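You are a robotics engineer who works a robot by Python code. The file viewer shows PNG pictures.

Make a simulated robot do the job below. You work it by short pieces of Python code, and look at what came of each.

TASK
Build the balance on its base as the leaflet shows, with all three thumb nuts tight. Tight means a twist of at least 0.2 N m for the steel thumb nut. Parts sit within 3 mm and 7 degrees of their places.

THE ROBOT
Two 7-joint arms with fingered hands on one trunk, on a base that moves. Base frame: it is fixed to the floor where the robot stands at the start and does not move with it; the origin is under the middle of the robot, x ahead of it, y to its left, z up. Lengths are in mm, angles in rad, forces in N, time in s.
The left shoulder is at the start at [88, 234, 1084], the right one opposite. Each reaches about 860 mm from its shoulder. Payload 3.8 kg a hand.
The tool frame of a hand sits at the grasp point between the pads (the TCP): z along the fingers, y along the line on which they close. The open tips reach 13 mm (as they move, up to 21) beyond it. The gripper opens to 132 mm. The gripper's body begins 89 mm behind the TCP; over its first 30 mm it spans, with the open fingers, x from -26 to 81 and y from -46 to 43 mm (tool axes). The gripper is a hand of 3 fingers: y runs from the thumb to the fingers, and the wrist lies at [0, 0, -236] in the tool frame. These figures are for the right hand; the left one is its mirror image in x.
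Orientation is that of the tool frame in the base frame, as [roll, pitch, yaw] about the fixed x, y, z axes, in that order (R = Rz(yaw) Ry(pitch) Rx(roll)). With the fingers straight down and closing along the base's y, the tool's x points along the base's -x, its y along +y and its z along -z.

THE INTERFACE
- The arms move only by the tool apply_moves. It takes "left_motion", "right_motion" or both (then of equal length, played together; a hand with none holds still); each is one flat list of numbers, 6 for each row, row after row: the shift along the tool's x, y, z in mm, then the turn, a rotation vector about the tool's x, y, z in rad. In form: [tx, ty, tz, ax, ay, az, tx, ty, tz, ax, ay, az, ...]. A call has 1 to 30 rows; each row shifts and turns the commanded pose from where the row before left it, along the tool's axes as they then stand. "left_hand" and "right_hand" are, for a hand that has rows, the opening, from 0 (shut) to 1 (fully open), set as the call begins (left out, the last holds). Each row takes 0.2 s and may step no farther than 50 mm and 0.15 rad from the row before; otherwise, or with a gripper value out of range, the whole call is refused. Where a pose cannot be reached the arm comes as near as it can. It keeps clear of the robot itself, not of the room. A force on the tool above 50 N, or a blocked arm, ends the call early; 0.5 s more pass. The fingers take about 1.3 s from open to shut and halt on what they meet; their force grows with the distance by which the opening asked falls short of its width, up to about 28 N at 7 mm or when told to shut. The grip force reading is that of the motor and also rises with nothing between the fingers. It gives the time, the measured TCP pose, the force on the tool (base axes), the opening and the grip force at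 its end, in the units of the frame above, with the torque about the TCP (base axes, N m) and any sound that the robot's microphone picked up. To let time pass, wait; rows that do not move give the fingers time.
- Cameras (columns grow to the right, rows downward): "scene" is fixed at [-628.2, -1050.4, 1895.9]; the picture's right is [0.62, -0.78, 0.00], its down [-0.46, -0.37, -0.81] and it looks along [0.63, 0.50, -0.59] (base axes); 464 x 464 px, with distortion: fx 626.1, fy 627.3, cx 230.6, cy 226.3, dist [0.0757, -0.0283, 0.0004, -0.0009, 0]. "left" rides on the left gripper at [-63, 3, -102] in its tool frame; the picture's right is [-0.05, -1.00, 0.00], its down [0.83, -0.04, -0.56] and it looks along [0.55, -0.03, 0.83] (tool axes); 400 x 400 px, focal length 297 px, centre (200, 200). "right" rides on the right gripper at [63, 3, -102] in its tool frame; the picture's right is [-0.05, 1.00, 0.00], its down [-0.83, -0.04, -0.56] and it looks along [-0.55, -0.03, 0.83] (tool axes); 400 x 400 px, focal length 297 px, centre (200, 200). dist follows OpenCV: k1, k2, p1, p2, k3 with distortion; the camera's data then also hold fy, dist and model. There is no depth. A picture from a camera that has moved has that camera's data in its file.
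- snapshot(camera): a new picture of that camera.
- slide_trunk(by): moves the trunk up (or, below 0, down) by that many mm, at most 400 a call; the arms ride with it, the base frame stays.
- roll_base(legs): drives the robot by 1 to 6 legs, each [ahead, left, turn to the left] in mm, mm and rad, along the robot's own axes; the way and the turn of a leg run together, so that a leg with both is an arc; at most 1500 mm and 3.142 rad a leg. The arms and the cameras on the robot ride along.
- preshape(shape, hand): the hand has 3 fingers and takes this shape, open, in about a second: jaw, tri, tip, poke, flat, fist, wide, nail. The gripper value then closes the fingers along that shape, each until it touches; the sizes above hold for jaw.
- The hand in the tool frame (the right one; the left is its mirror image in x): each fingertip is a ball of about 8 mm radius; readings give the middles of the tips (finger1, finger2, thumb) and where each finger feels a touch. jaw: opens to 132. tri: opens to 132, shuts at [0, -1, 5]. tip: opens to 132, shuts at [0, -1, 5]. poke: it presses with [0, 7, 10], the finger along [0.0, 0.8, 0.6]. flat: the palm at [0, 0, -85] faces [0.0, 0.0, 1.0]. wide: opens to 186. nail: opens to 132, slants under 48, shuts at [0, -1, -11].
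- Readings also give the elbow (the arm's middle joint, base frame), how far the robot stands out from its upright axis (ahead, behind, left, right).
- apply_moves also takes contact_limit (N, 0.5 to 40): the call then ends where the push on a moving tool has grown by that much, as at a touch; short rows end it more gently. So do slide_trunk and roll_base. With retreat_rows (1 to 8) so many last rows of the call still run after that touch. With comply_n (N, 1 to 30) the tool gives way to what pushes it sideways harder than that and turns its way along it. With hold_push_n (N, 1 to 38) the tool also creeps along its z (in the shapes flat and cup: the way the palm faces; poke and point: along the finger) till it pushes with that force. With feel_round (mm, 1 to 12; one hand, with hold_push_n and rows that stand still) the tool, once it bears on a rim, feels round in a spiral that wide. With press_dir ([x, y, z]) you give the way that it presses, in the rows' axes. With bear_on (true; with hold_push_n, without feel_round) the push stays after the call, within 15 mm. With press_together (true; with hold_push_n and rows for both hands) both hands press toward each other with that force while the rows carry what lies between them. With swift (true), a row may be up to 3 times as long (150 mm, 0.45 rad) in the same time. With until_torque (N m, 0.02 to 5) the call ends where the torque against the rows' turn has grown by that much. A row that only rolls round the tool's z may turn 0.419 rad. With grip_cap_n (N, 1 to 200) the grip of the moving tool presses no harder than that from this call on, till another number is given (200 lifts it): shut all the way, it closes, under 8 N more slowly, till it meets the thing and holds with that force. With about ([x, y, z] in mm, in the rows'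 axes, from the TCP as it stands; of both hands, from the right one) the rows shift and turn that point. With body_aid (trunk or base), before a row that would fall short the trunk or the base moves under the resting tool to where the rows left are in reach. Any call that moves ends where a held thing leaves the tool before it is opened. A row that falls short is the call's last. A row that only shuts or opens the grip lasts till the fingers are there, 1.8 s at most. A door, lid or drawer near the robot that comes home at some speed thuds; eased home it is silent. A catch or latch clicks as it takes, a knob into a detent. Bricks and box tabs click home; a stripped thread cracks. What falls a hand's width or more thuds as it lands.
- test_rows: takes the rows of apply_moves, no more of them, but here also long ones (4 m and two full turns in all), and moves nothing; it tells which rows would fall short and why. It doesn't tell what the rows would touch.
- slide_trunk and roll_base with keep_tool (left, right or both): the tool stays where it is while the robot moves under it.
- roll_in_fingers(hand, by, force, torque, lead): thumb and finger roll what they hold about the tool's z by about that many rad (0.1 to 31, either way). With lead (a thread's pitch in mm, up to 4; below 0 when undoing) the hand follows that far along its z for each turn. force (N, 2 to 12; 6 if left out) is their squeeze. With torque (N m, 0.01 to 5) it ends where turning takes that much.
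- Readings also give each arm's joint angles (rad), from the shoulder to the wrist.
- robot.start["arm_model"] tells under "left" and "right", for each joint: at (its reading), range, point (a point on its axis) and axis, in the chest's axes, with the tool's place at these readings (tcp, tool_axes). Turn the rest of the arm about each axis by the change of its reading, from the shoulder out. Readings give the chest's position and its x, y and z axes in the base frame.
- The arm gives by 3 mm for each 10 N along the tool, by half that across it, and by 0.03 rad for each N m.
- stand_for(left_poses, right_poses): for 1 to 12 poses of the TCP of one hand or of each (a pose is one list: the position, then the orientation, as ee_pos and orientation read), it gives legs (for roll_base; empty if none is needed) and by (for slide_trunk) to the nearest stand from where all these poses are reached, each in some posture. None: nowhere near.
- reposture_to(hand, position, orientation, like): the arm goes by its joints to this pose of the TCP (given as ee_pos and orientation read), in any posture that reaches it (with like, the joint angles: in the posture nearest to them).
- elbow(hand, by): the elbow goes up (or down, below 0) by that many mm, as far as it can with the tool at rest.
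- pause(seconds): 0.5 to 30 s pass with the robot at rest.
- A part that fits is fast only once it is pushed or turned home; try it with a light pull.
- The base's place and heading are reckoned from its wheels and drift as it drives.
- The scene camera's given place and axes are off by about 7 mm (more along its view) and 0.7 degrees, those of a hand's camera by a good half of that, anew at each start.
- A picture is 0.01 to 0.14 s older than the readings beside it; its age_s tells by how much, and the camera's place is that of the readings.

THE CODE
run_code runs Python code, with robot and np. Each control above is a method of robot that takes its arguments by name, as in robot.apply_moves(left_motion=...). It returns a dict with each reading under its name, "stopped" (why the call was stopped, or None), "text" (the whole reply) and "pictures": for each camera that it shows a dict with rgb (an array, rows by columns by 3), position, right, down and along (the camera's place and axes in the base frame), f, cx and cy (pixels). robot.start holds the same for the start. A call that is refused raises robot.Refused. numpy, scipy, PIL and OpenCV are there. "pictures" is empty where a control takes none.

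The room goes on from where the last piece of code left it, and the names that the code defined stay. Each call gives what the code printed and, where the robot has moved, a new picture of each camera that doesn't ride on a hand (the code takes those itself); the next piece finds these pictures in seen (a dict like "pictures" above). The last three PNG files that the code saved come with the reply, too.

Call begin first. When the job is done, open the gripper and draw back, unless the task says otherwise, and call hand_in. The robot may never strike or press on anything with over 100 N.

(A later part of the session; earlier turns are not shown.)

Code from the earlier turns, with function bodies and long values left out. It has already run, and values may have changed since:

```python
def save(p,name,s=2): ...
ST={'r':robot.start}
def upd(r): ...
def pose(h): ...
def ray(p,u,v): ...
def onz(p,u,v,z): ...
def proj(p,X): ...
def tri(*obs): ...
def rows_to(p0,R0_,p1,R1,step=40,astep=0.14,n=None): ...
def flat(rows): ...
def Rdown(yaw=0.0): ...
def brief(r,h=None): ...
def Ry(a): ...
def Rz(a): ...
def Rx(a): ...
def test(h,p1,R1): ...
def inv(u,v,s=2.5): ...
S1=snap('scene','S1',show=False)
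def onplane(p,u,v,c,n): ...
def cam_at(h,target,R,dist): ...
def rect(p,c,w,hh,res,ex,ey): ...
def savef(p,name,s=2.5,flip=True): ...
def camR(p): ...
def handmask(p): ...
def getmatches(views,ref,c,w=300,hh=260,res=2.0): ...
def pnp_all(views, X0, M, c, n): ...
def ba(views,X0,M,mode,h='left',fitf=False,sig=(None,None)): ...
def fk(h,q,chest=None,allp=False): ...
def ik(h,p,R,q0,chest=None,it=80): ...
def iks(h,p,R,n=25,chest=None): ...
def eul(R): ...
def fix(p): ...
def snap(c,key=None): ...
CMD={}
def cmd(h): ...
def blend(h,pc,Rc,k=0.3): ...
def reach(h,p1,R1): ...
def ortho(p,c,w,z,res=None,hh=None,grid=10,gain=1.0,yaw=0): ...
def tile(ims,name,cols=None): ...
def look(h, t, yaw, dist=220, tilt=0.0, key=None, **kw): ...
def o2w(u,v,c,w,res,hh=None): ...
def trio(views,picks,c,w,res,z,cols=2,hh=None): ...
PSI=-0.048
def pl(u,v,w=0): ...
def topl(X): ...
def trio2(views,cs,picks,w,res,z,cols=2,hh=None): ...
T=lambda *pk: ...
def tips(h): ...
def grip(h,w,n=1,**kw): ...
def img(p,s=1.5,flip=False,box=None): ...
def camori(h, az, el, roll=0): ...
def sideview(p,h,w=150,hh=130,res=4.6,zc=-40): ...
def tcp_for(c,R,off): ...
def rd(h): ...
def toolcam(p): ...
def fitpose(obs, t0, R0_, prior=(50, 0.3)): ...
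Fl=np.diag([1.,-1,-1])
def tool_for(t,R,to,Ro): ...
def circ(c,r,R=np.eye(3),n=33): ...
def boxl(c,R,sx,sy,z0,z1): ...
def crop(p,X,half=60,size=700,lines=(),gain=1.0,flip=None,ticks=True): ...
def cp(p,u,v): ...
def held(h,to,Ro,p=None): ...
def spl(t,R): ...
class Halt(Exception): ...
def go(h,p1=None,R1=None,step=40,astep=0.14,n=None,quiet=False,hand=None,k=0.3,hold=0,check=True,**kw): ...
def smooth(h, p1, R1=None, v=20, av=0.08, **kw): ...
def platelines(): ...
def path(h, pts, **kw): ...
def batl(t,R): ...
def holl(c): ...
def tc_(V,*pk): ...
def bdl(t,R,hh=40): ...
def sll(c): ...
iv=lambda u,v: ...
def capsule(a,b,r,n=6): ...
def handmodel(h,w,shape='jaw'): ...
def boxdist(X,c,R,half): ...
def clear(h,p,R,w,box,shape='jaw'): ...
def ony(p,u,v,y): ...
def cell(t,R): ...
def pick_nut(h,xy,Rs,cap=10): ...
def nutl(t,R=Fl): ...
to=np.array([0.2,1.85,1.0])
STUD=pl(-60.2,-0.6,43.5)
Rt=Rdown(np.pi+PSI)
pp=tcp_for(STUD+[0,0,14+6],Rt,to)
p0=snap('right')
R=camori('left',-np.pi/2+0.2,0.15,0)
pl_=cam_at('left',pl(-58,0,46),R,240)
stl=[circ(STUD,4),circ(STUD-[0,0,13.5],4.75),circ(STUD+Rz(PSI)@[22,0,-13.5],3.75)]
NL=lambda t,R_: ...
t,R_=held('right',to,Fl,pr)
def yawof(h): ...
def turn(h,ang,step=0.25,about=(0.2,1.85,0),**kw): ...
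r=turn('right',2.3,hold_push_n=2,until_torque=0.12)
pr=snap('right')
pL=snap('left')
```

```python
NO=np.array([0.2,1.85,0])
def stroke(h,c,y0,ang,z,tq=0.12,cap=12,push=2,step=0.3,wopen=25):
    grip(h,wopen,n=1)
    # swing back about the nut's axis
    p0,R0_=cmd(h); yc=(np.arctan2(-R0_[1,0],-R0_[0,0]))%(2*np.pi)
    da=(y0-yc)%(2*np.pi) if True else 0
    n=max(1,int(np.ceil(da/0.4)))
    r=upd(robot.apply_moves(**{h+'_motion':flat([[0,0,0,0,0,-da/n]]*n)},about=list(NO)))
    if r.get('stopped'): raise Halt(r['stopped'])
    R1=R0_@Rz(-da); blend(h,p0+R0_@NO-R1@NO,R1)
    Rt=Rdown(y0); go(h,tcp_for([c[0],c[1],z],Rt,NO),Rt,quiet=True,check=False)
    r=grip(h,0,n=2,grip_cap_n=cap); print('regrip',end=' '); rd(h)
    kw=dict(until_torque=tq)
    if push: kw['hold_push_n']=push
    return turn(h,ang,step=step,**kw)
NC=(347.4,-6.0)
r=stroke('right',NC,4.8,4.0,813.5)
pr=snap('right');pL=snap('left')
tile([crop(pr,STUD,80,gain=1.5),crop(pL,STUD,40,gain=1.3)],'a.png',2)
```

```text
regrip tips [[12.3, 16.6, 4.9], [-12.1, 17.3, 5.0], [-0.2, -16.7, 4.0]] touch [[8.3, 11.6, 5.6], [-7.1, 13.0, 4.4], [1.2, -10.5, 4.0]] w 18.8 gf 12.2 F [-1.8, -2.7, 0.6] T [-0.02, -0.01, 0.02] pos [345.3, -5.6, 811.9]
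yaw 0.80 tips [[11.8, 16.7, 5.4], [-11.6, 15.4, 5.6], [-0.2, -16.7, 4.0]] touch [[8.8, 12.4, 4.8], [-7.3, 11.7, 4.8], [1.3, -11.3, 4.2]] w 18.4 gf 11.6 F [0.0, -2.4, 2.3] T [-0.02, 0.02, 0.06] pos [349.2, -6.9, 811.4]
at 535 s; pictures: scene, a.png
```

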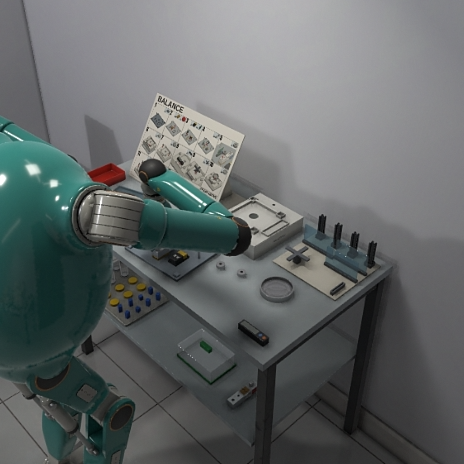

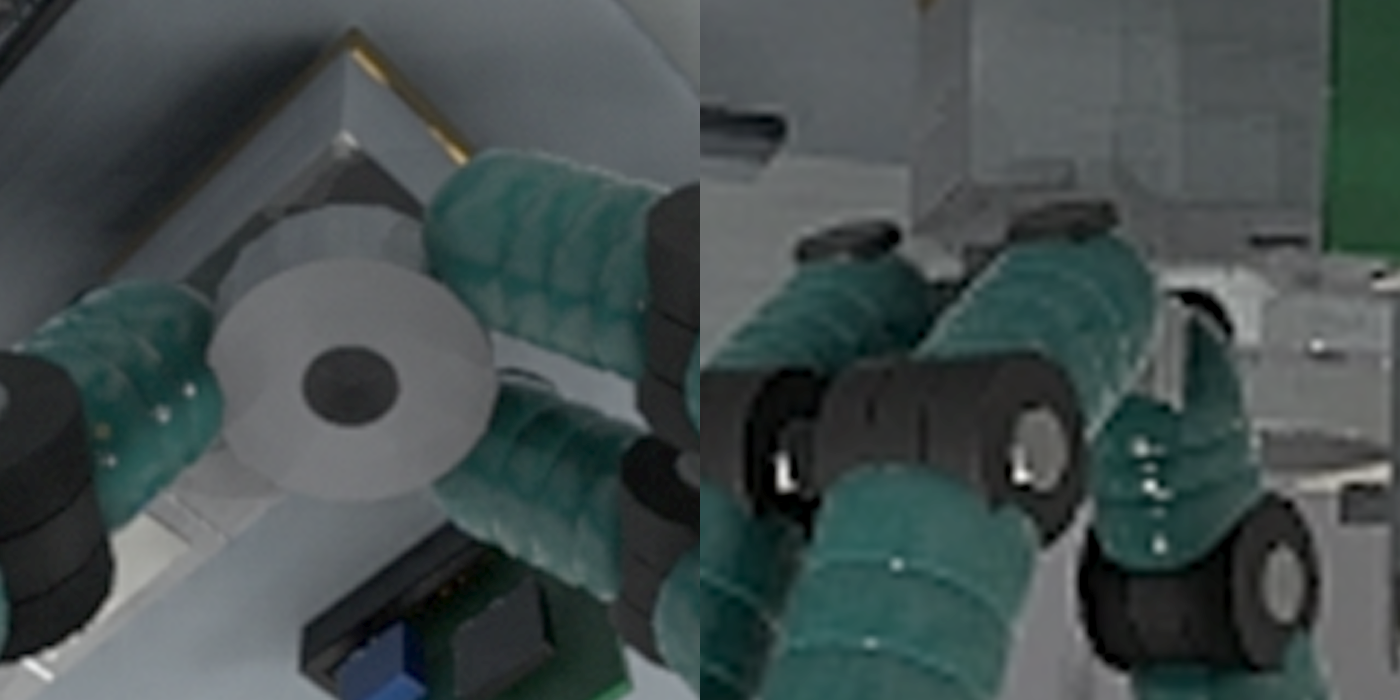

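```python
NC=(347.1,-6.8); z=813.0; ims=[]
for i in range(6):
    r=stroke('right',NC,4.8,4.0,z); z-=0.8
    ims.append(crop(snap('left'),STUD,30,size=460,gain=1.3))
    if r['stopped']: break
tile(ims,'a.png',3)
```

```text
regrip tips [[12.0, 18.2, 5.4], [-11.7, 15.8, 4.9], [-0.2, -16.8, 3.5]] touch [[9.2, 13.4, 4.5], [-8.3, 11.9, 5.0], [0.5, -9.9, 2.9]] w 19.6 gf 11.0 F [0.8, -0.1, -0.2] T [0.01, -0.02, -0.01] pos [344.7, -7.3, 811.4]
yaw 0.80 tips [[12.2, 17.6, 5.0], [-11.7, 15.8, 4.9], [-0.2, -16.8, 3.5]] touch [[8.1, 12.3, 5.0], [-7.4, 11.4, 5.7], [0.5, -11.1, 2.7]] w 19.5 gf 11.7 F [2.1, 2.2, 2.9] T [0.04, 0.03, 0.04] pos [349.3, -7.1, 810.1]
regrip tips [[11.7, 18.7, 4.9], [-11.6, 16.7, 5.4], [0.1, -16.0, 3.9]] touch [[8.6, 14.9, 5.3], [-6.8, 12.0, 4.4], [1.5, -10.0, 4.8]] w 17.0 gf 8.4 F [0.9, 0.9, 0.3] T [0.02, -0.01, 0.02] pos [344.8, -8.3, 811.0]
yaw 0.80 tips [[12.5, 16.6, 5.1], [-12.2, 14.8, 5.5], [0.1, -16.0, 3.9]] touch [[8.1, 13.3, 4.8], [-6.8, 12.3, 4.9], [0.6, -10.1, 4.2]] w 16.5 gf 12.1 F [5.1, 5.7, 2.2] T [0.02, 0.02, 0.0] pos [350.2, -7.6, 810.1]
regrip tips [[11.8, 20.2, 4.9], [-11.4, 16.8, 5.0], [0.0, -16.5, 3.1]] touch [[9.2, 15.6, 5.3], [-7.7, 12.0, 4.4], [1.0, -8.4, 4.1]] w 18.2 gf 8.5 F [-0.1, -1.0, 0.0] T [-0.04, 0.01, 0.0] pos [343.4, -7.6, 809.0]
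yaw 0.79 tips [[12.0, 18.8, 5.9], [-11.4, 16.8, 5.0], [0.0, -16.5, 3.1]] touch [[9.1, 12.8, 4.7], [-8.7, 11.3, 4.9], [0.0, -9.8, 3.9]] w 18.2 gf 12.0 F [4.6, 4.1, 2.6] T [0.05, 0.0, 0.02] pos [348.7, -7.1, 809.4]
cmd reset right [  0.884 -10.594  -2.302]
cmd reset right [0.325 7.061 0.6  ]
Traceback (most recent call last):
  File "code99", line 4, in <module>
    r=stroke('right',NC,4.8,4.0,z); z-=0.8
  File "code98", line 12, in stroke
    Rt=Rdown(y0); go(h,tcp_for([c[0],c[1],z],Rt,NO),Rt,quiet=True,check=False)
                  ~~^^^^^^^^^^^^^^^^^^^^^^^^^^^^^^^^^^^^^^^^^^^^^^^^^^^^^^^^^^
  File "code32", line 25, in go
    if not soft and np.linalg.norm(pose(h)[0]-p1)>6: raise Halt('short '+str(pose(h)[0]-p1))
                                                     ^^^^^^^^^^^^^^^^^^^^^^^^^^^^^^^^^^^^^^^
Halt: short [0.325 7.061 0.6  ]
at 567 s; pictures: scene
```

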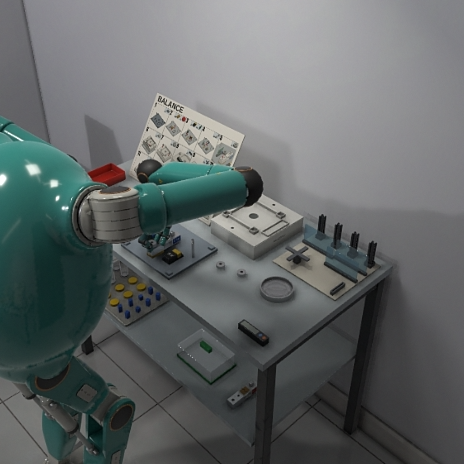

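```python
r=upd(robot.pause(seconds=0.6)); ST['last']=r; print(r['text'])
pr=snap('right');pL=snap('left');S=snap('scene')
tile([img(pr,1.75),img(pL,1.75,True),crop(S,[185,250],60),crop(S1,[185,250],60)],'a.png',2)
tile(ims,'b.png',3)
```

```text
clock: 567.4
left_ee_pos: [321.5, 110.4, 822.5]
left_orientation: [3.132, -0.829, -1.365]
left_force: [0.9, -0.2, 0.5]
left_mean force: [-0.09, -0.06, -0.23]
left_torque: [0.03, 0.01, -0.05]
left_grip_width: 131.2
left_grip_force: 0.0
left_shape: jaw
left_fingertips: [[-12.4, 73.6, 4.5], [11.9, 73.2, 4.6], [-0.5, -74.2, 4.2]]
left_joint angles: [0.942, 1.328, -1.225, 2.372, -2.068, 0.459, 1.499]
left_elbow: [198.9, 549.7, 1081.3]
right_ee_pos: [344.4, 1.1, 811.4]
right_orientation: [3.135, -0.022, 1.685]
right_force: [2.6, -0.1, -0.6]
right_mean force: [2.24, -1.41, -0.46]
right_torque: [-0.05, 0.0, -0.06]
right_grip_width: 25.7
right_grip_force: 0.2
right_shape: tip
right_fingertips: [[11.7, 22.0, 4.7], [-11.5, 19.8, 6.3], [-0.2, -22.0, 4.4]]
right_touch: [[13.2, 16.0, 5.0], -, -]
right_joint angles: [1.614, 0.695, -1.492, 2.072, -1.819, 1.354, -1.511]
right_elbow: [364.2, -296.9, 1112.4]
trunk travel left (down, up): [-445.0, 37.0]
robot x, y, heading: [2.1, 28.2, -0.003]
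stands out: [429.0, 280.0, 587.0, 387.0]
chest position: [13.4, 28.8, 1149.5]
chest axes: [[0.9596, -0.003, -0.2815], [0.0032, 1.0, 0.0001], [0.2815, -0.001, 0.9596]]
at 567 s; pictures: scene, a.png, b.png
```

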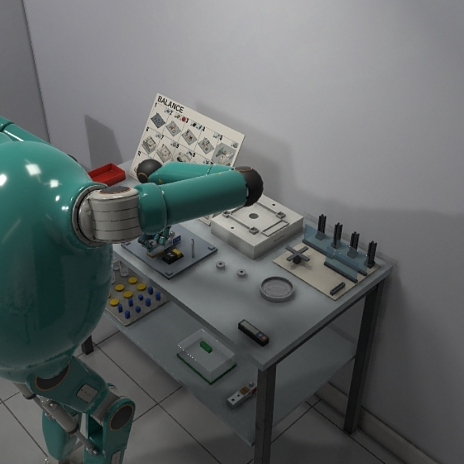

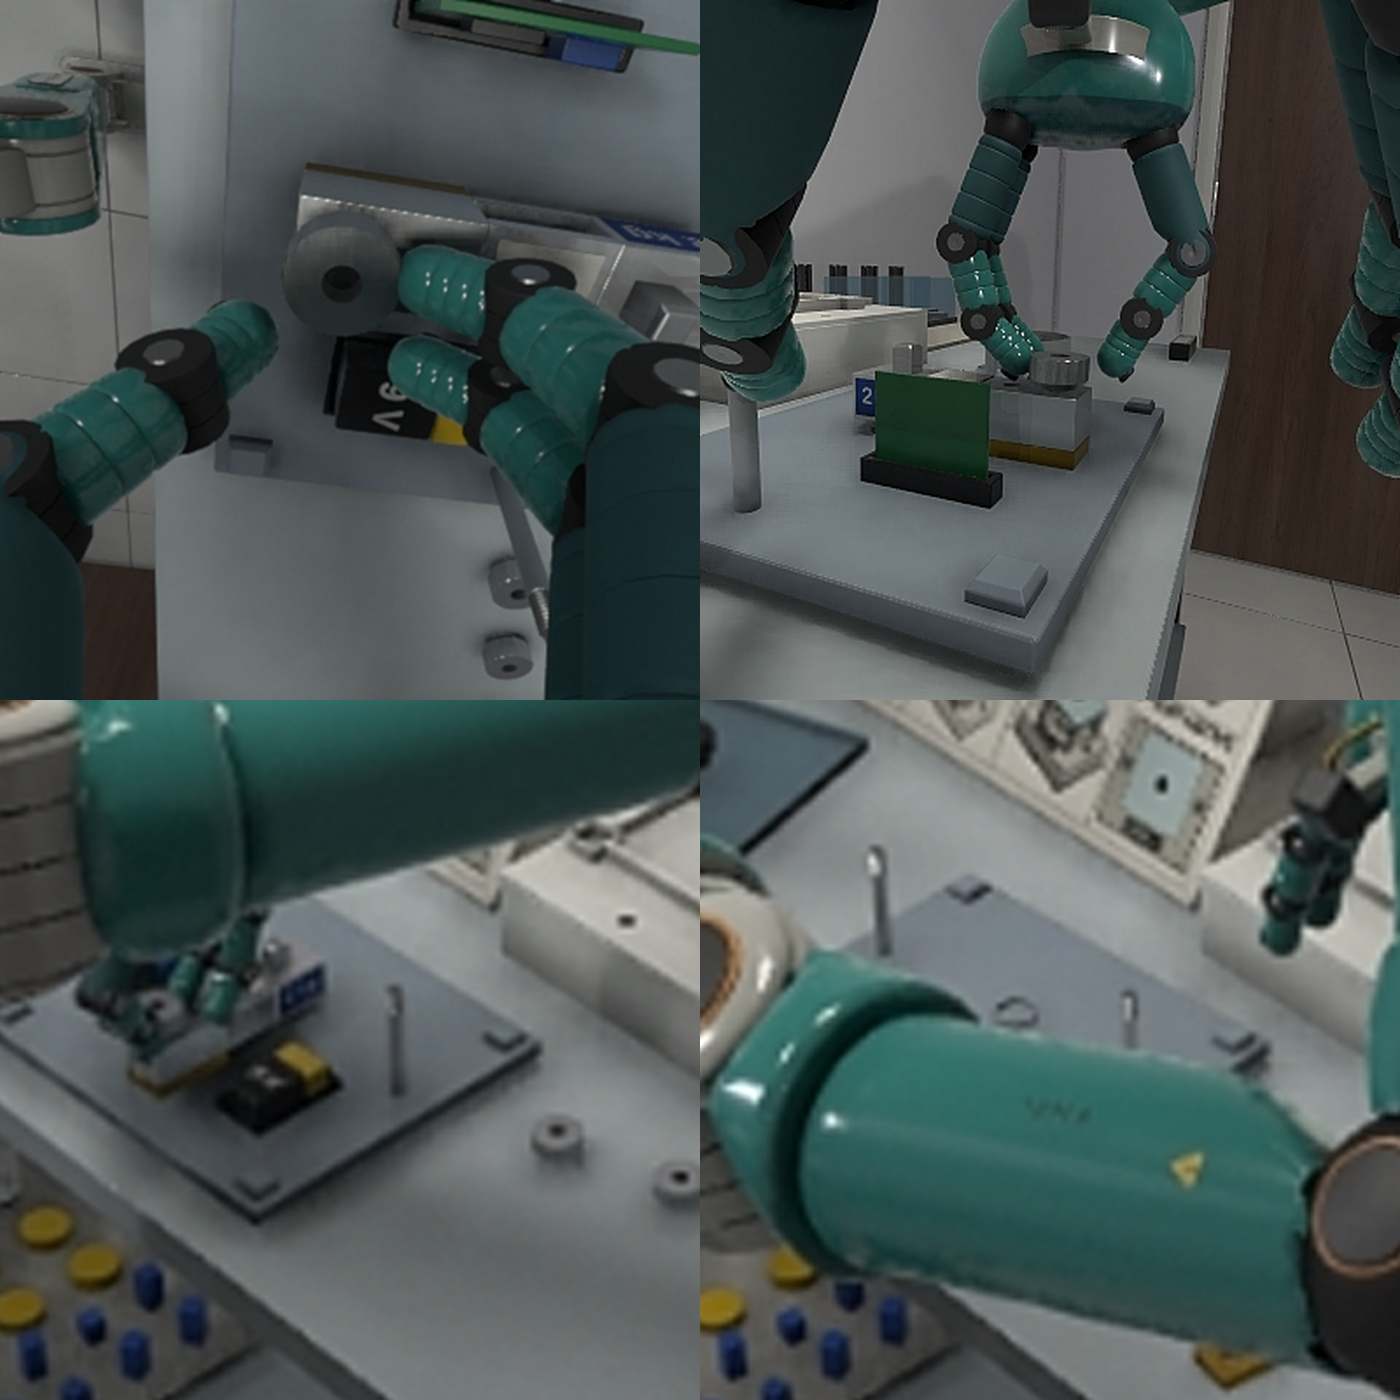

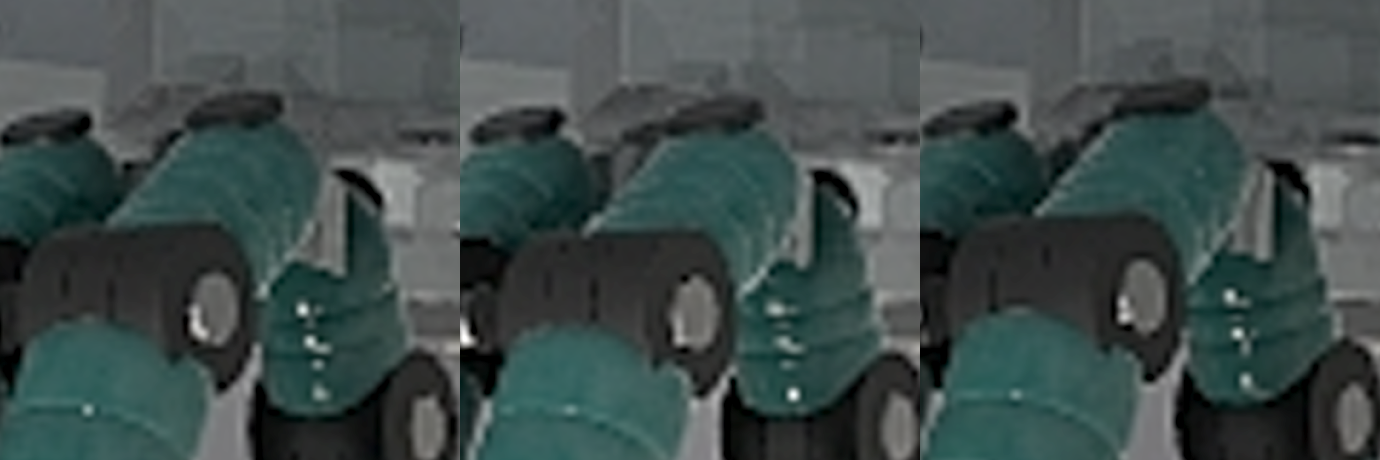

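```python
CMD['right']=pose('right')
grip('right',34,n=1)
go('right',cmd('right')[0]+[0,0,60],step=10)
go('left',[340,260,900])
grip('right',132)
BV3=[look('right',[395,5,770],yaw,dist=270) for yaw in [4.4,np.pi,np.pi/2]]
tile([ortho(p,[405,5],260,763,res=2.7,grid=20) for p in BV3],'a.png',2)
```

```text
right pos [342.7, 2.1, 870.8] ori [3.14, -0.026, 1.682] F [0.1, 0.4, 0.5] T [-0.01, -0.01, 0.01] w 34.0 gf 0.0
left pos [339.5, 260.2, 898.4] ori [3.132, -0.829, -1.365] F [-0.1, -0.6, 0.1] T [0.01, 0.02, 0.02] w 131.2 gf 0.1
at 580 s; pictures: scene, a.png
```

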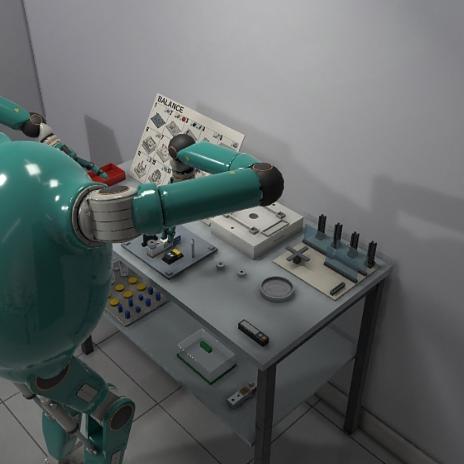

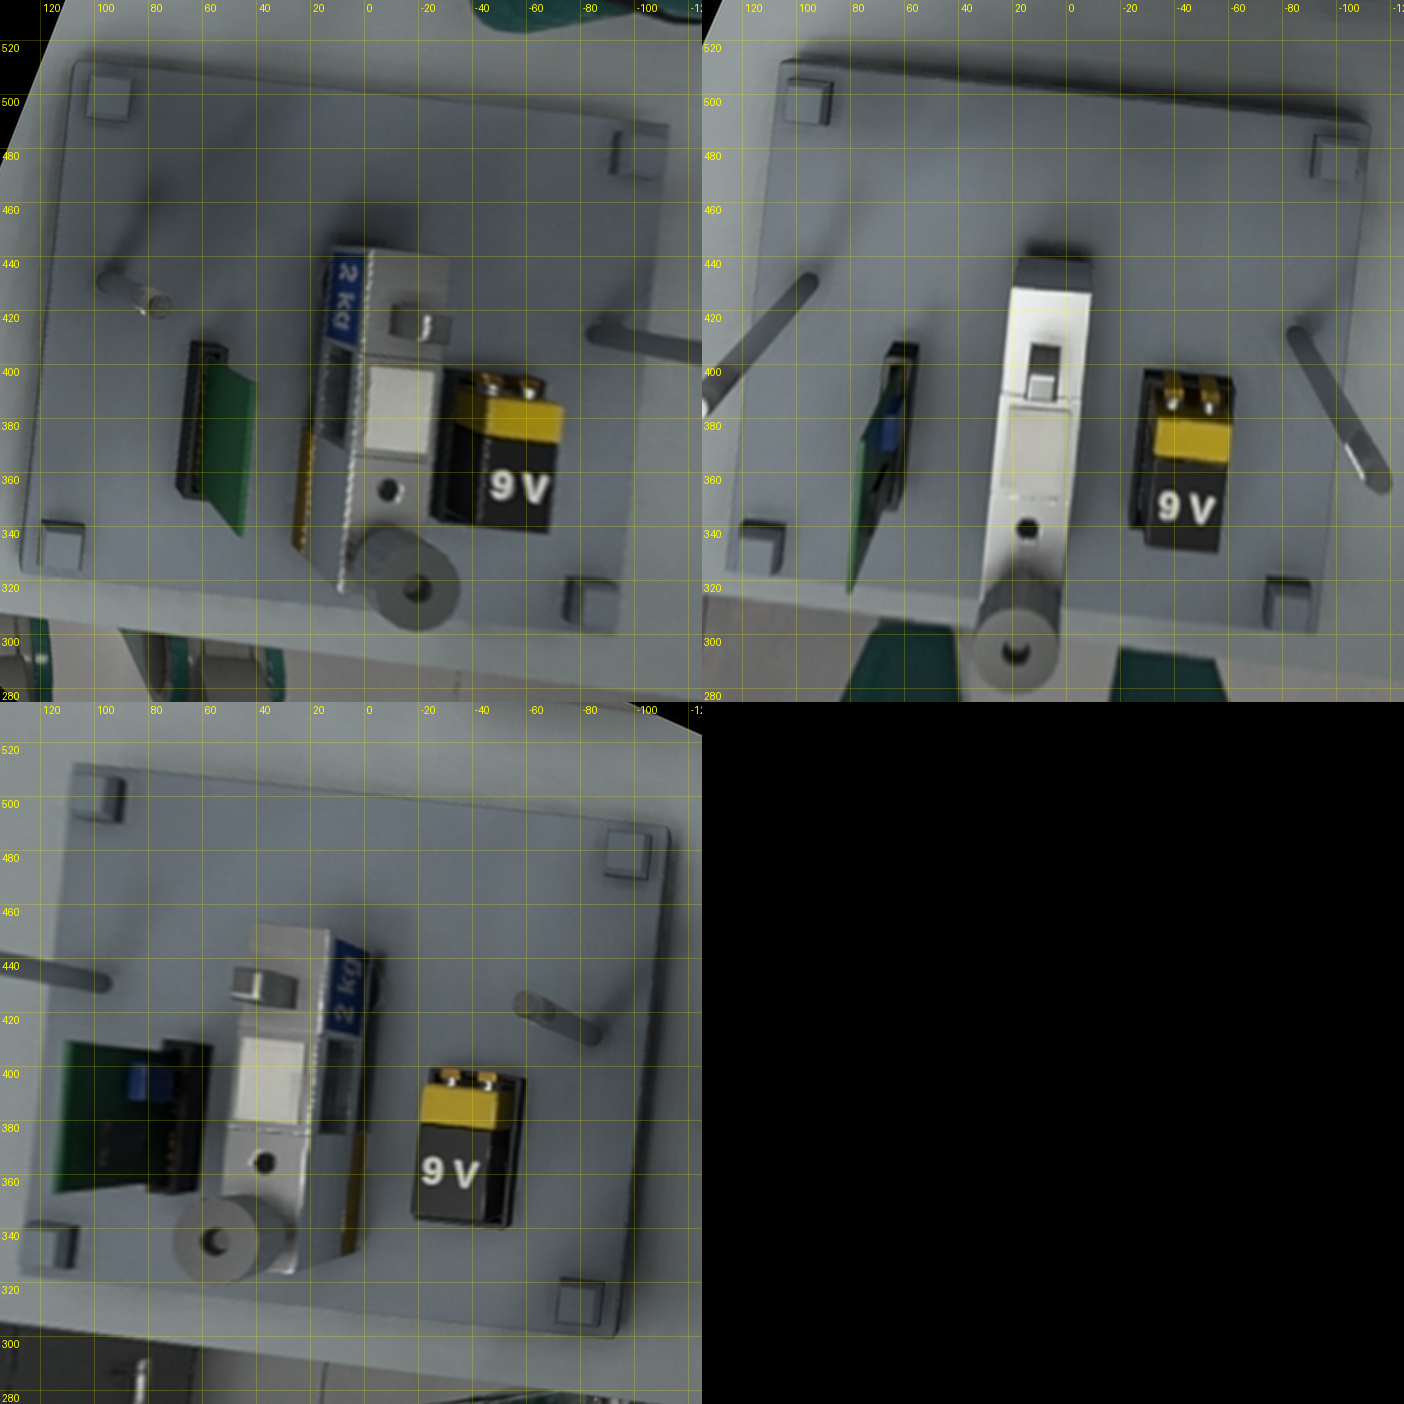

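```python
a=([405,5],260,2.7,763)
cs_={}
for nm,pk in [('BL',[(75,62),(780,61),(74,763)]),('BR',[(669,126),(1370,126),(669,827)]),('FR',[(617,634),(1318,635),(616,1337)]),('FL',[(22,570),(725,571),(20,1274)]),('nut',[(416,589),(1016,652),(215,1241)]),('hole',[(388,490),(1028,528),(265,1163)])]:
    cs_[nm],e=trio(BV3,pk,*a); print(nm,cs_[nm],e)
PC=np.mean([cs_[k] for k in ['BL','BR','FR','FL']],0); d=(cs_['BL']-cs_['BR']+cs_['FL']-cs_['FR']); PSI=np.arctan2(-d[0],d[1]); print(PC,PSI,topl(cs_['nut']),topl(cs_['hole']))
```

```text
BL [512.225 106.933 762.885] [0.3, 0.7, 0.5]
BR [ 488.426 -112.613  763.108] [0.1, 0.2, 0.3]
FR [300.116 -93.188 763.264] [0.2, 0.1, 0.2]
FL [323.565 126.769 763.169] [0.4, 0.3, 0.5]
nut [344.75   13.869 809.402] [0.2, 0.5, 0.4]
hole [366.842  11.728 793.626] [0.1, 0.5, 0.5]
[406.083   6.975 763.106] -0.10709298292724989 [-61.718   0.299  46.295] [-39.524   0.531  30.52 ]
at 580 s; pictures: none, as the robot has not moved
```

```python
def settle(h,pp,Rt,n=2,tol=0.7):
    go(h,pp,Rt,quiet=True,step=10,hold=1,k=0)
    for i in range(n):
        e=np.mean([pose(h)[0],snap(h)['tcpf'][0]],0)-pp
        if np.abs(e).max()<tol: break
        c=cmd(h); CMD[h]=(c[0]+0.8*e,c[1]); go(h,pp,Rt,quiet=True,hold=1,k=0)
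    print('settled',pose(h)[0]-pp)
NC=np.array([344.8,13.8]); STUD=np.array([344.8,13.8,806.6])
Rt=Rdown(np.pi+PSI)
pp=tcp_for([NC[0],NC[1],811.7],Rt,NO)
go('right',pp+[0,0,60],Rt,hand=27/132,hold=4)
R=camori('left',-np.pi/2+0.2,0.12,0); pl_=cam_at('left',STUD,R,250); go('left',pl_,R,hold=1)
go('right',pp+[0,0,18],Rt,step=12)
settle('right',pp,Rt)
ims=[crop(snap('right'),STUD,80),crop(snap('left'),STUD,40,gain=1.3)]
r=upd(robot.roll_in_fingers(hand='right',by=2.0,force=8,torque=0.15,lead=1.25)); ST['last']=r; CMD['right']=pose('right'); print(r['text'])
ims+=[crop(snap('right'),STUD,80),crop(snap('left'),STUD,40,gain=1.3)]; tile(ims,'a.png',2)
```

```text
right pos [343.9, 17.1, 872.7] ori [-3.14, 0.0, -0.106] F [-0.1, -0.2, 0.2] T [0.05, 0.01, 0.02] w 27.1 gf 0.1
left pos [313.9, 138.7, 818.3] ori [3.137, -0.861, -1.37] F [0.2, 0.2, 0.0] T [-0.01, 0.0, 0.05] w 131.2 gf 0.1
right pos [343.6, 15.8, 829.4] ori [-3.14, 0.002, -0.106] F [0.7, 1.4, 0.5] T [-0.01, -0.05, 0.02] w 27.1 gf 0.0
settled [ 0.101 -0.261 -0.3  ]
clock: 595.1
left_ee_pos: [314.1, 139.1, 818.2]
left_orientation: [3.137, -0.859, -1.37]
left_force: [0.6, 1.0, -0.2]
left_mean force: [0.05, -0.02, -0.15]
left_torque: [0.02, -0.02, -0.01]
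left_grip_width: 131.2
left_grip_force: 0.0
left_shape: jaw
left_fingertips: [[-12.4, 73.6, 4.5], [11.9, 73.2, 4.6], [-0.5, -74.2, 4.2]]
left_joint angles: [0.948, 1.435, -1.312, 2.36, -1.913, 0.309, 1.293]
left_elbow: [178.9, 560.3, 1107.1]
right_ee_pos: [344.7, 13.6, 811.8]
right_orientation: [3.142, 0.001, -2.11]
right_force: [-0.5, -0.1, -0.2]
right_mean force: [0.54, -0.54, 0.02]
right_torque: [-0.03, 0.01, 0.0]
right_grip_width: 25.6
right_grip_force: 0.0
right_shape: tip
right_fingertips: [[12.3, 21.0, 4.6], [-12.7, 21.9, 6.1], [0.9, -22.6, 5.7]]
right_joint angles: [1.346, 0.569, -1.192, 2.016, -1.96, 1.677, 2.192]
right_elbow: [339.7, -281.3, 1027.6]
trunk travel left (down, up): [-445.0, 37.0]
robot x, y, heading: [2.1, 28.2, -0.003]
stands out: [421.0, 280.0, 604.0, 368.0]
chest position: [12.9, 28.9, 1149.7]
chest axes: [[0.9599, -0.003, -0.2804], [0.0032, 1.0, 0.0], [0.2804, -0.0009, 0.9599]]
fingers rolled: 2.007
strokes: 2
at 595 s; pictures: scene, a.png
```

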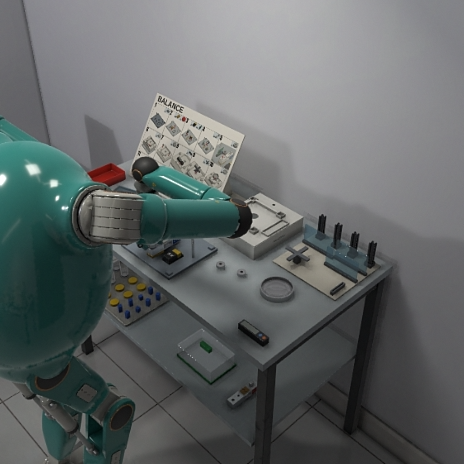

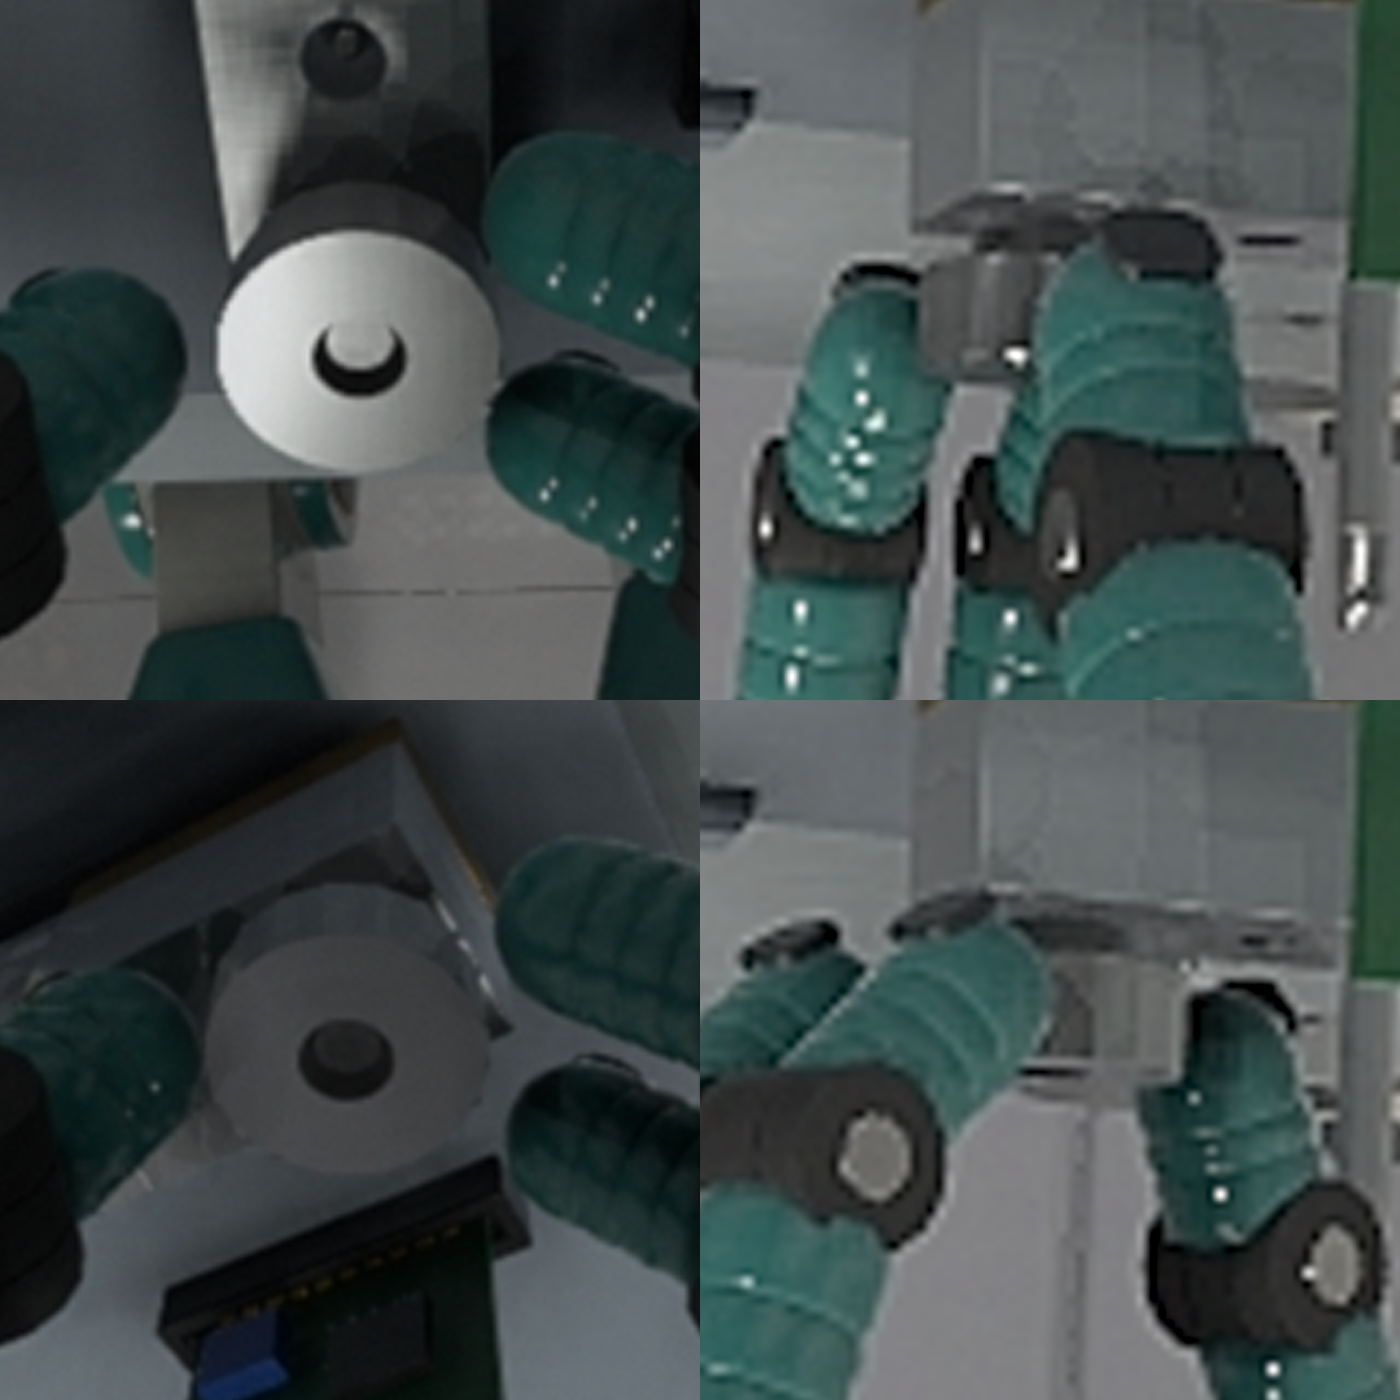

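```python
def cyaw(h):
    R=cmd(h)[1]; return (np.arctan2(-R[1,0],-R[0,0]))%(2*np.pi)
def regrip(h,c,y0,z,cap=10,wopen=28,lift=10):
    grip(h,wopen,n=1)
    go(h,[cmd(h)[0][0],cmd(h)[0][1],z+lift],quiet=True,step=10,check=False)
    p0,R0_=cmd(h); da=(y0-cyaw(h)+1.0)%(2*np.pi)-1.0; n=max(1,int(np.ceil(abs(da)/0.3)))
    r=upd(robot.apply_moves(**{h+'_motion':flat([[0,0,0,0,0,-da/n]]*n)},about=list(NO)))
    if r.get('stopped'): raise Halt(r['stopped'])
    R1=R0_@Rz(-da); blend(h,p0+R0_@NO-R1@NO,R1)
    Rt=Rdown(y0); pp=tcp_for([c[0],c[1],z],Rt,NO)
    go(h,pp+[0,0,lift/2],Rt,quiet=True,check=False)
    settle(h,pp,Rt)
    r=grip(h,0,n=3,grip_cap_n=cap); print('regrip',end=' '); rd(h)
    if np.linalg.norm(r[h+'_force'])>6: raise Halt('force at regrip')
def screw(h,ang,step=0.2,tq=0.1,pitch=1.25,**kw):
    n=int(np.ceil(abs(ang)/step)); rows=[[0,0,pitch*ang/n/(2*np.pi),0,0,ang/n]]*n+[[0]*6]*2
    p0,R0_=cmd(h)
    r=upd(robot.apply_moves(**{h+'_motion':flat(rows)},about=list(NO),until_torque=tq,**kw)); ST['last']=r
    R1=R0_@Rz(ang); p1=p0+R0_@NO-R1@NO-[0,0,pitch*ang/2/np.pi]
    if r.get('stopped'): CMD[h]=pose(h)
    else: blend(h,p1,R1)
    print('yaw %.2f'%yawof(h),end=' '); rd(h)
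    if np.linalg.norm(r[h+'_force'])>8: raise Halt('force in stroke')
    return r
z=811.4; ims=[]
for i in range(4):
    regrip('right',NC,3.6,z); r=screw('right',2.5); z-=0.5
    ims.append(crop(snap('left'),STUD,30,size=460,gain=1.3))
    if r['stopped']: break
tile(ims,'a.png',3)
```

```text
settled [ 1.098 -0.97   0.5  ]
regrip tips [[12.7, 16.4, 5.2], [-11.6, 16.0, 5.2], [-0.3, -16.8, 3.6]] touch [[7.8, 11.7, 5.2], [-8.3, 11.7, 4.7], [0.8, -10.3, 3.7]] w 17.8 gf 9.8 F [-0.2, 0.9, -0.3] T [-0.01, 0.0, 0.02] pos [343.9, 16.4, 810.9]
yaw 1.09 tips [[12.7, 16.4, 5.2], [-11.6, 16.0, 5.2], [-0.3, -16.8, 3.6]] touch [[7.0, 12.1, 4.8], [-7.8, 12.2, 5.2], [-0.7, -11.2, 4.2]] w 17.9 gf 9.8 F [2.1, 2.5, 0.4] T [-0.02, -0.03, 0.02] pos [346.8, 13.3, 810.7]
settled [-0.102  0.63   1.   ]
regrip tips [[11.9, 18.4, 4.5], [-13.3, 16.6, 5.3], [0.4, -16.3, 4.1]] touch [[8.1, 12.8, 5.3], [-7.2, 12.7, 5.1], [0.3, -10.2, 3.4]] w 17.5 gf 8.2 F [-1.4, -0.3, -0.5] T [-0.03, 0.01, 0.01] pos [343.4, 15.9, 811.6]
yaw 1.09 tips [[12.1, 17.1, 4.8], [-12.3, 15.9, 5.0], [0.4, -16.3, 4.1]] touch [[7.9, 13.0, 5.7], [-6.7, 12.9, 5.1], [0.8, -10.6, 3.9]] w 18.7 gf 9.8 F [1.5, -0.3, 0.1] T [0.02, 0.04, 0.05] pos [346.5, 14.2, 811.1]
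settled [ 0.498  0.33  -0.3  ]
regrip tips [[12.1, 17.1, 5.4], [-11.9, 17.7, 4.8], [0.0, -17.6, 3.5]] touch [[6.4, 12.5, 5.5], [-7.9, 13.0, 5.4], [-0.8, -10.8, 4.3]] w 18.6 gf 10.1 F [-0.3, 0.3, -0.4] T [0.0, -0.01, -0.01] pos [344.2, 15.8, 809.6]
yaw 1.59 tips [[12.1, 17.1, 5.4], [-11.5, 15.7, 4.7], [0.0, -17.6, 3.5]] touch [[7.3, 12.0, 5.2], [-8.3, 12.2, 4.7], [0.8, -10.7, 3.9]] w 17.1 gf 9.5 F [1.1, 0.0, 0.4] T [-0.01, 0.0, 0.05] pos [346.1, 14.2, 808.9]
  > stopped in row 11 (right hand): the torque grew by the amount asked; the commanded pose is now the measured one
at 627 s; pictures: scene, a.png
```

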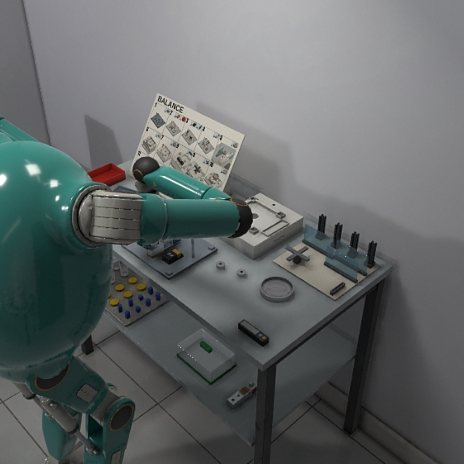

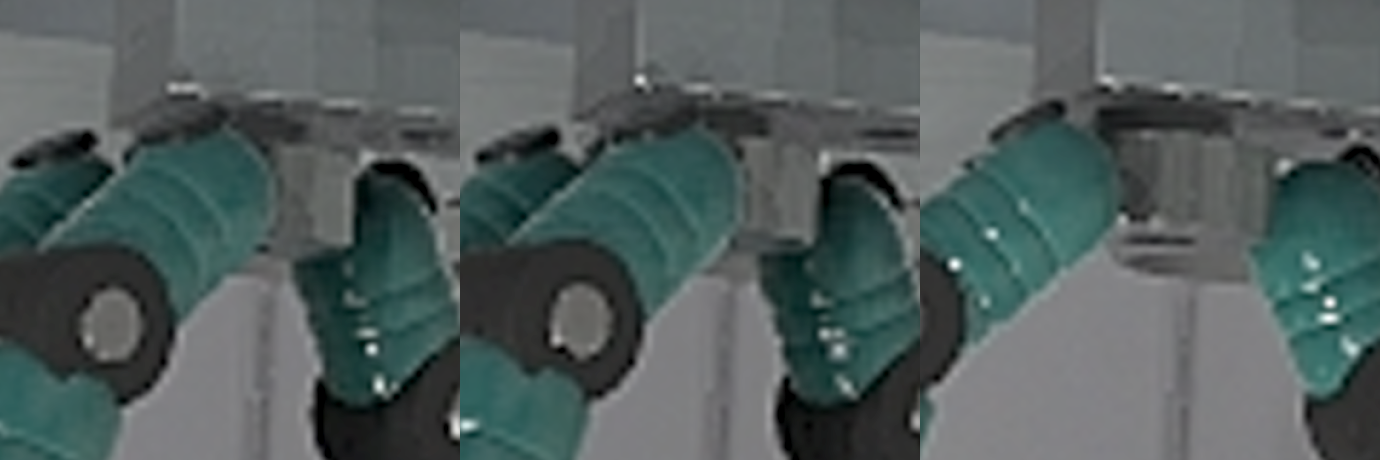

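```python
regrip('right',NC,3.3,809.4,cap=12)
r=grip('right',0,n=4,grip_cap_n=28); rd('right')
def tq(h,n=3):
    v=[]
    for i in range(n):
        r=upd(robot.pause(seconds=0.5)); v.append(r[h+'_torque'])
    ST['last']=r
    return np.mean(v,0)
T0=tq('right'); print(T0)
ims=[crop(snap('right'),STUD,80,size=460)]
def tstep(h,a):
    p0,R0_=cmd(h)
    r=upd(robot.apply_moves(**{h+'_motion':flat([[0,0,0,0,0,a/2]]*2+[[0]*6])},about=list(NO))); ST['last']=r
    R1=R0_@Rz(a); CMD[h]=(p0+R0_@NO-R1@NO,R1)
    T=tq(h,2); print('yaw %.3f'%yawof(h),'Tz %.3f'%T[2],'F',r[h+'_force'],'gf',r[h+'_grip_force'],[l for l in r['text'].split('\n') if 'heard' in l]); return T[2]
for i in range(8):
    t=tstep('right',0.06)
    if i%2: ims.append(crop(snap('right'),STUD,80,size=460))
    if t>0.28: break
tile(ims,'a.png',3)
```

```text
settled [0.389 0.605 0.7  ]
regrip tips [[12.2, 17.0, 4.6], [-12.6, 16.1, 6.0], [0.3, -16.7, 3.5]] touch [[8.9, 11.8, 5.1], [-9.0, 11.1, 5.6], [-0.2, -10.8, 4.3]] w 15.7 gf 12.9 F [0.2, 1.2, -0.6] T [0.0, -0.01, -0.02] pos [344.7, 16.3, 809.8]
tips [[12.6, 16.1, 4.7], [-12.0, 15.4, 5.4], [-0.1, -16.3, 3.7]] touch [[8.6, 12.1, 4.7], [-8.4, 10.9, 5.1], [-0.5, -9.4, 4.2]] w 15.4 gf 28.2 F [-0.4, 1.1, 0.2] T [-0.05, -0.01, -0.02] pos [345.4, 16.6, 809.7]
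[-0.037 -0.02  -0.02 ]
yaw 3.242 Tz 0.095 F [-0.8, 2.0, -0.2] gf 28.0 []
yaw 3.185 Tz 0.110 F [-1.9, 2.5, -0.1] gf 27.7 []
yaw 3.122 Tz 0.140 F [-4.4, -0.2, 0.3] gf 27.5 []
yaw 3.064 Tz 0.145 F [-1.5, 1.2, -0.2] gf 28.1 []
yaw 3.001 Tz 0.130 F [-2.3, 1.5, -0.8] gf 28.7 []
yaw 2.946 Tz 0.170 F [-2.7, 1.1, 0.3] gf 28.0 []
yaw 2.879 Tz 0.170 F [-2.0, 3.3, 0.8] gf 27.9 []
yaw 2.827 Tz 0.165 F [-2.5, 2.8, 1.5] gf 28.3 []
at 649 s; pictures: scene, a.png
```

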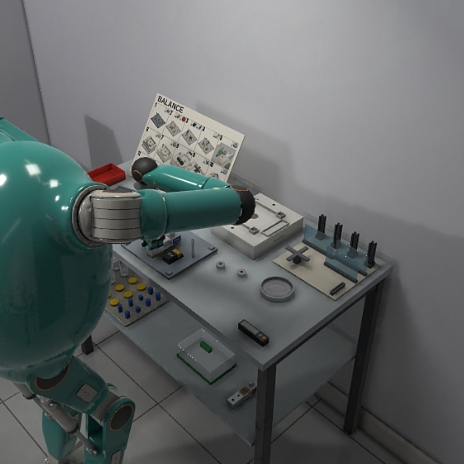

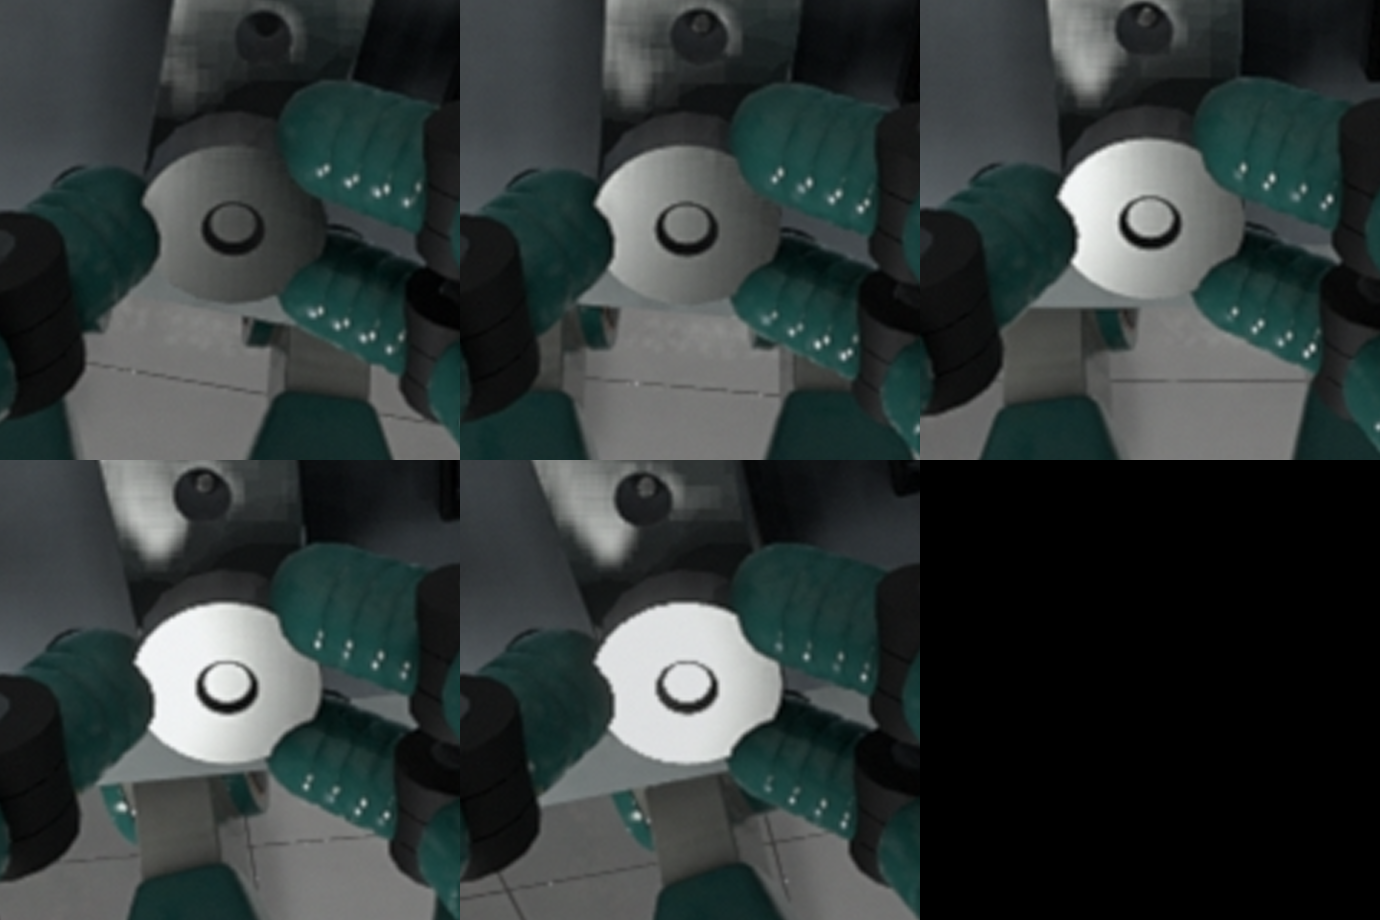

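```python
ims=[]
for i in range(9):
    t=tstep('right',0.1)
    if i%3==0: ims.append(crop(snap('left'),STUD,30,size=460,gain=1.3)); ims.append(crop(snap('right'),STUD,60,size=460,gain=1.5))
    if t>0.29: break
rd('right'); tile(ims,'a.png',2)
```

```text
yaw 2.728 Tz 0.210 F [-1.5, 2.9, -0.3] gf 28.1 []
yaw 2.624 Tz 0.200 F [-1.2, 2.7, -0.5] gf 28.0 []
yaw 2.525 Tz 0.230 F [-1.7, 2.6, -1.1] gf 28.1 []
yaw 2.429 Tz 0.265 F [-2.3, 2.5, 0.1] gf 27.7 []
yaw 2.328 Tz 0.280 F [-1.4, 2.2, -0.6] gf 27.6 []
yaw 2.233 Tz 0.280 F [-1.4, 3.0, -0.3] gf 27.9 []
yaw 2.129 Tz 0.300 F [-1.2, 2.5, 0.1] gf 27.9 []
tips [[12.6, 16.1, 4.7], [-11.8, 14.8, 4.7], [-0.1, -16.3, 3.7]] touch [[8.0, 12.0, 5.3], [-7.4, 10.7, 5.2], [0.5, -11.0, 4.0]] w 15.2 gf 27.4 F [-1.5, 1.7, 0.2] T [-0.02, 0.05, 0.31] pos [347.0, 15.4, 808.5]
at 661 s; pictures: scene, a.png
```

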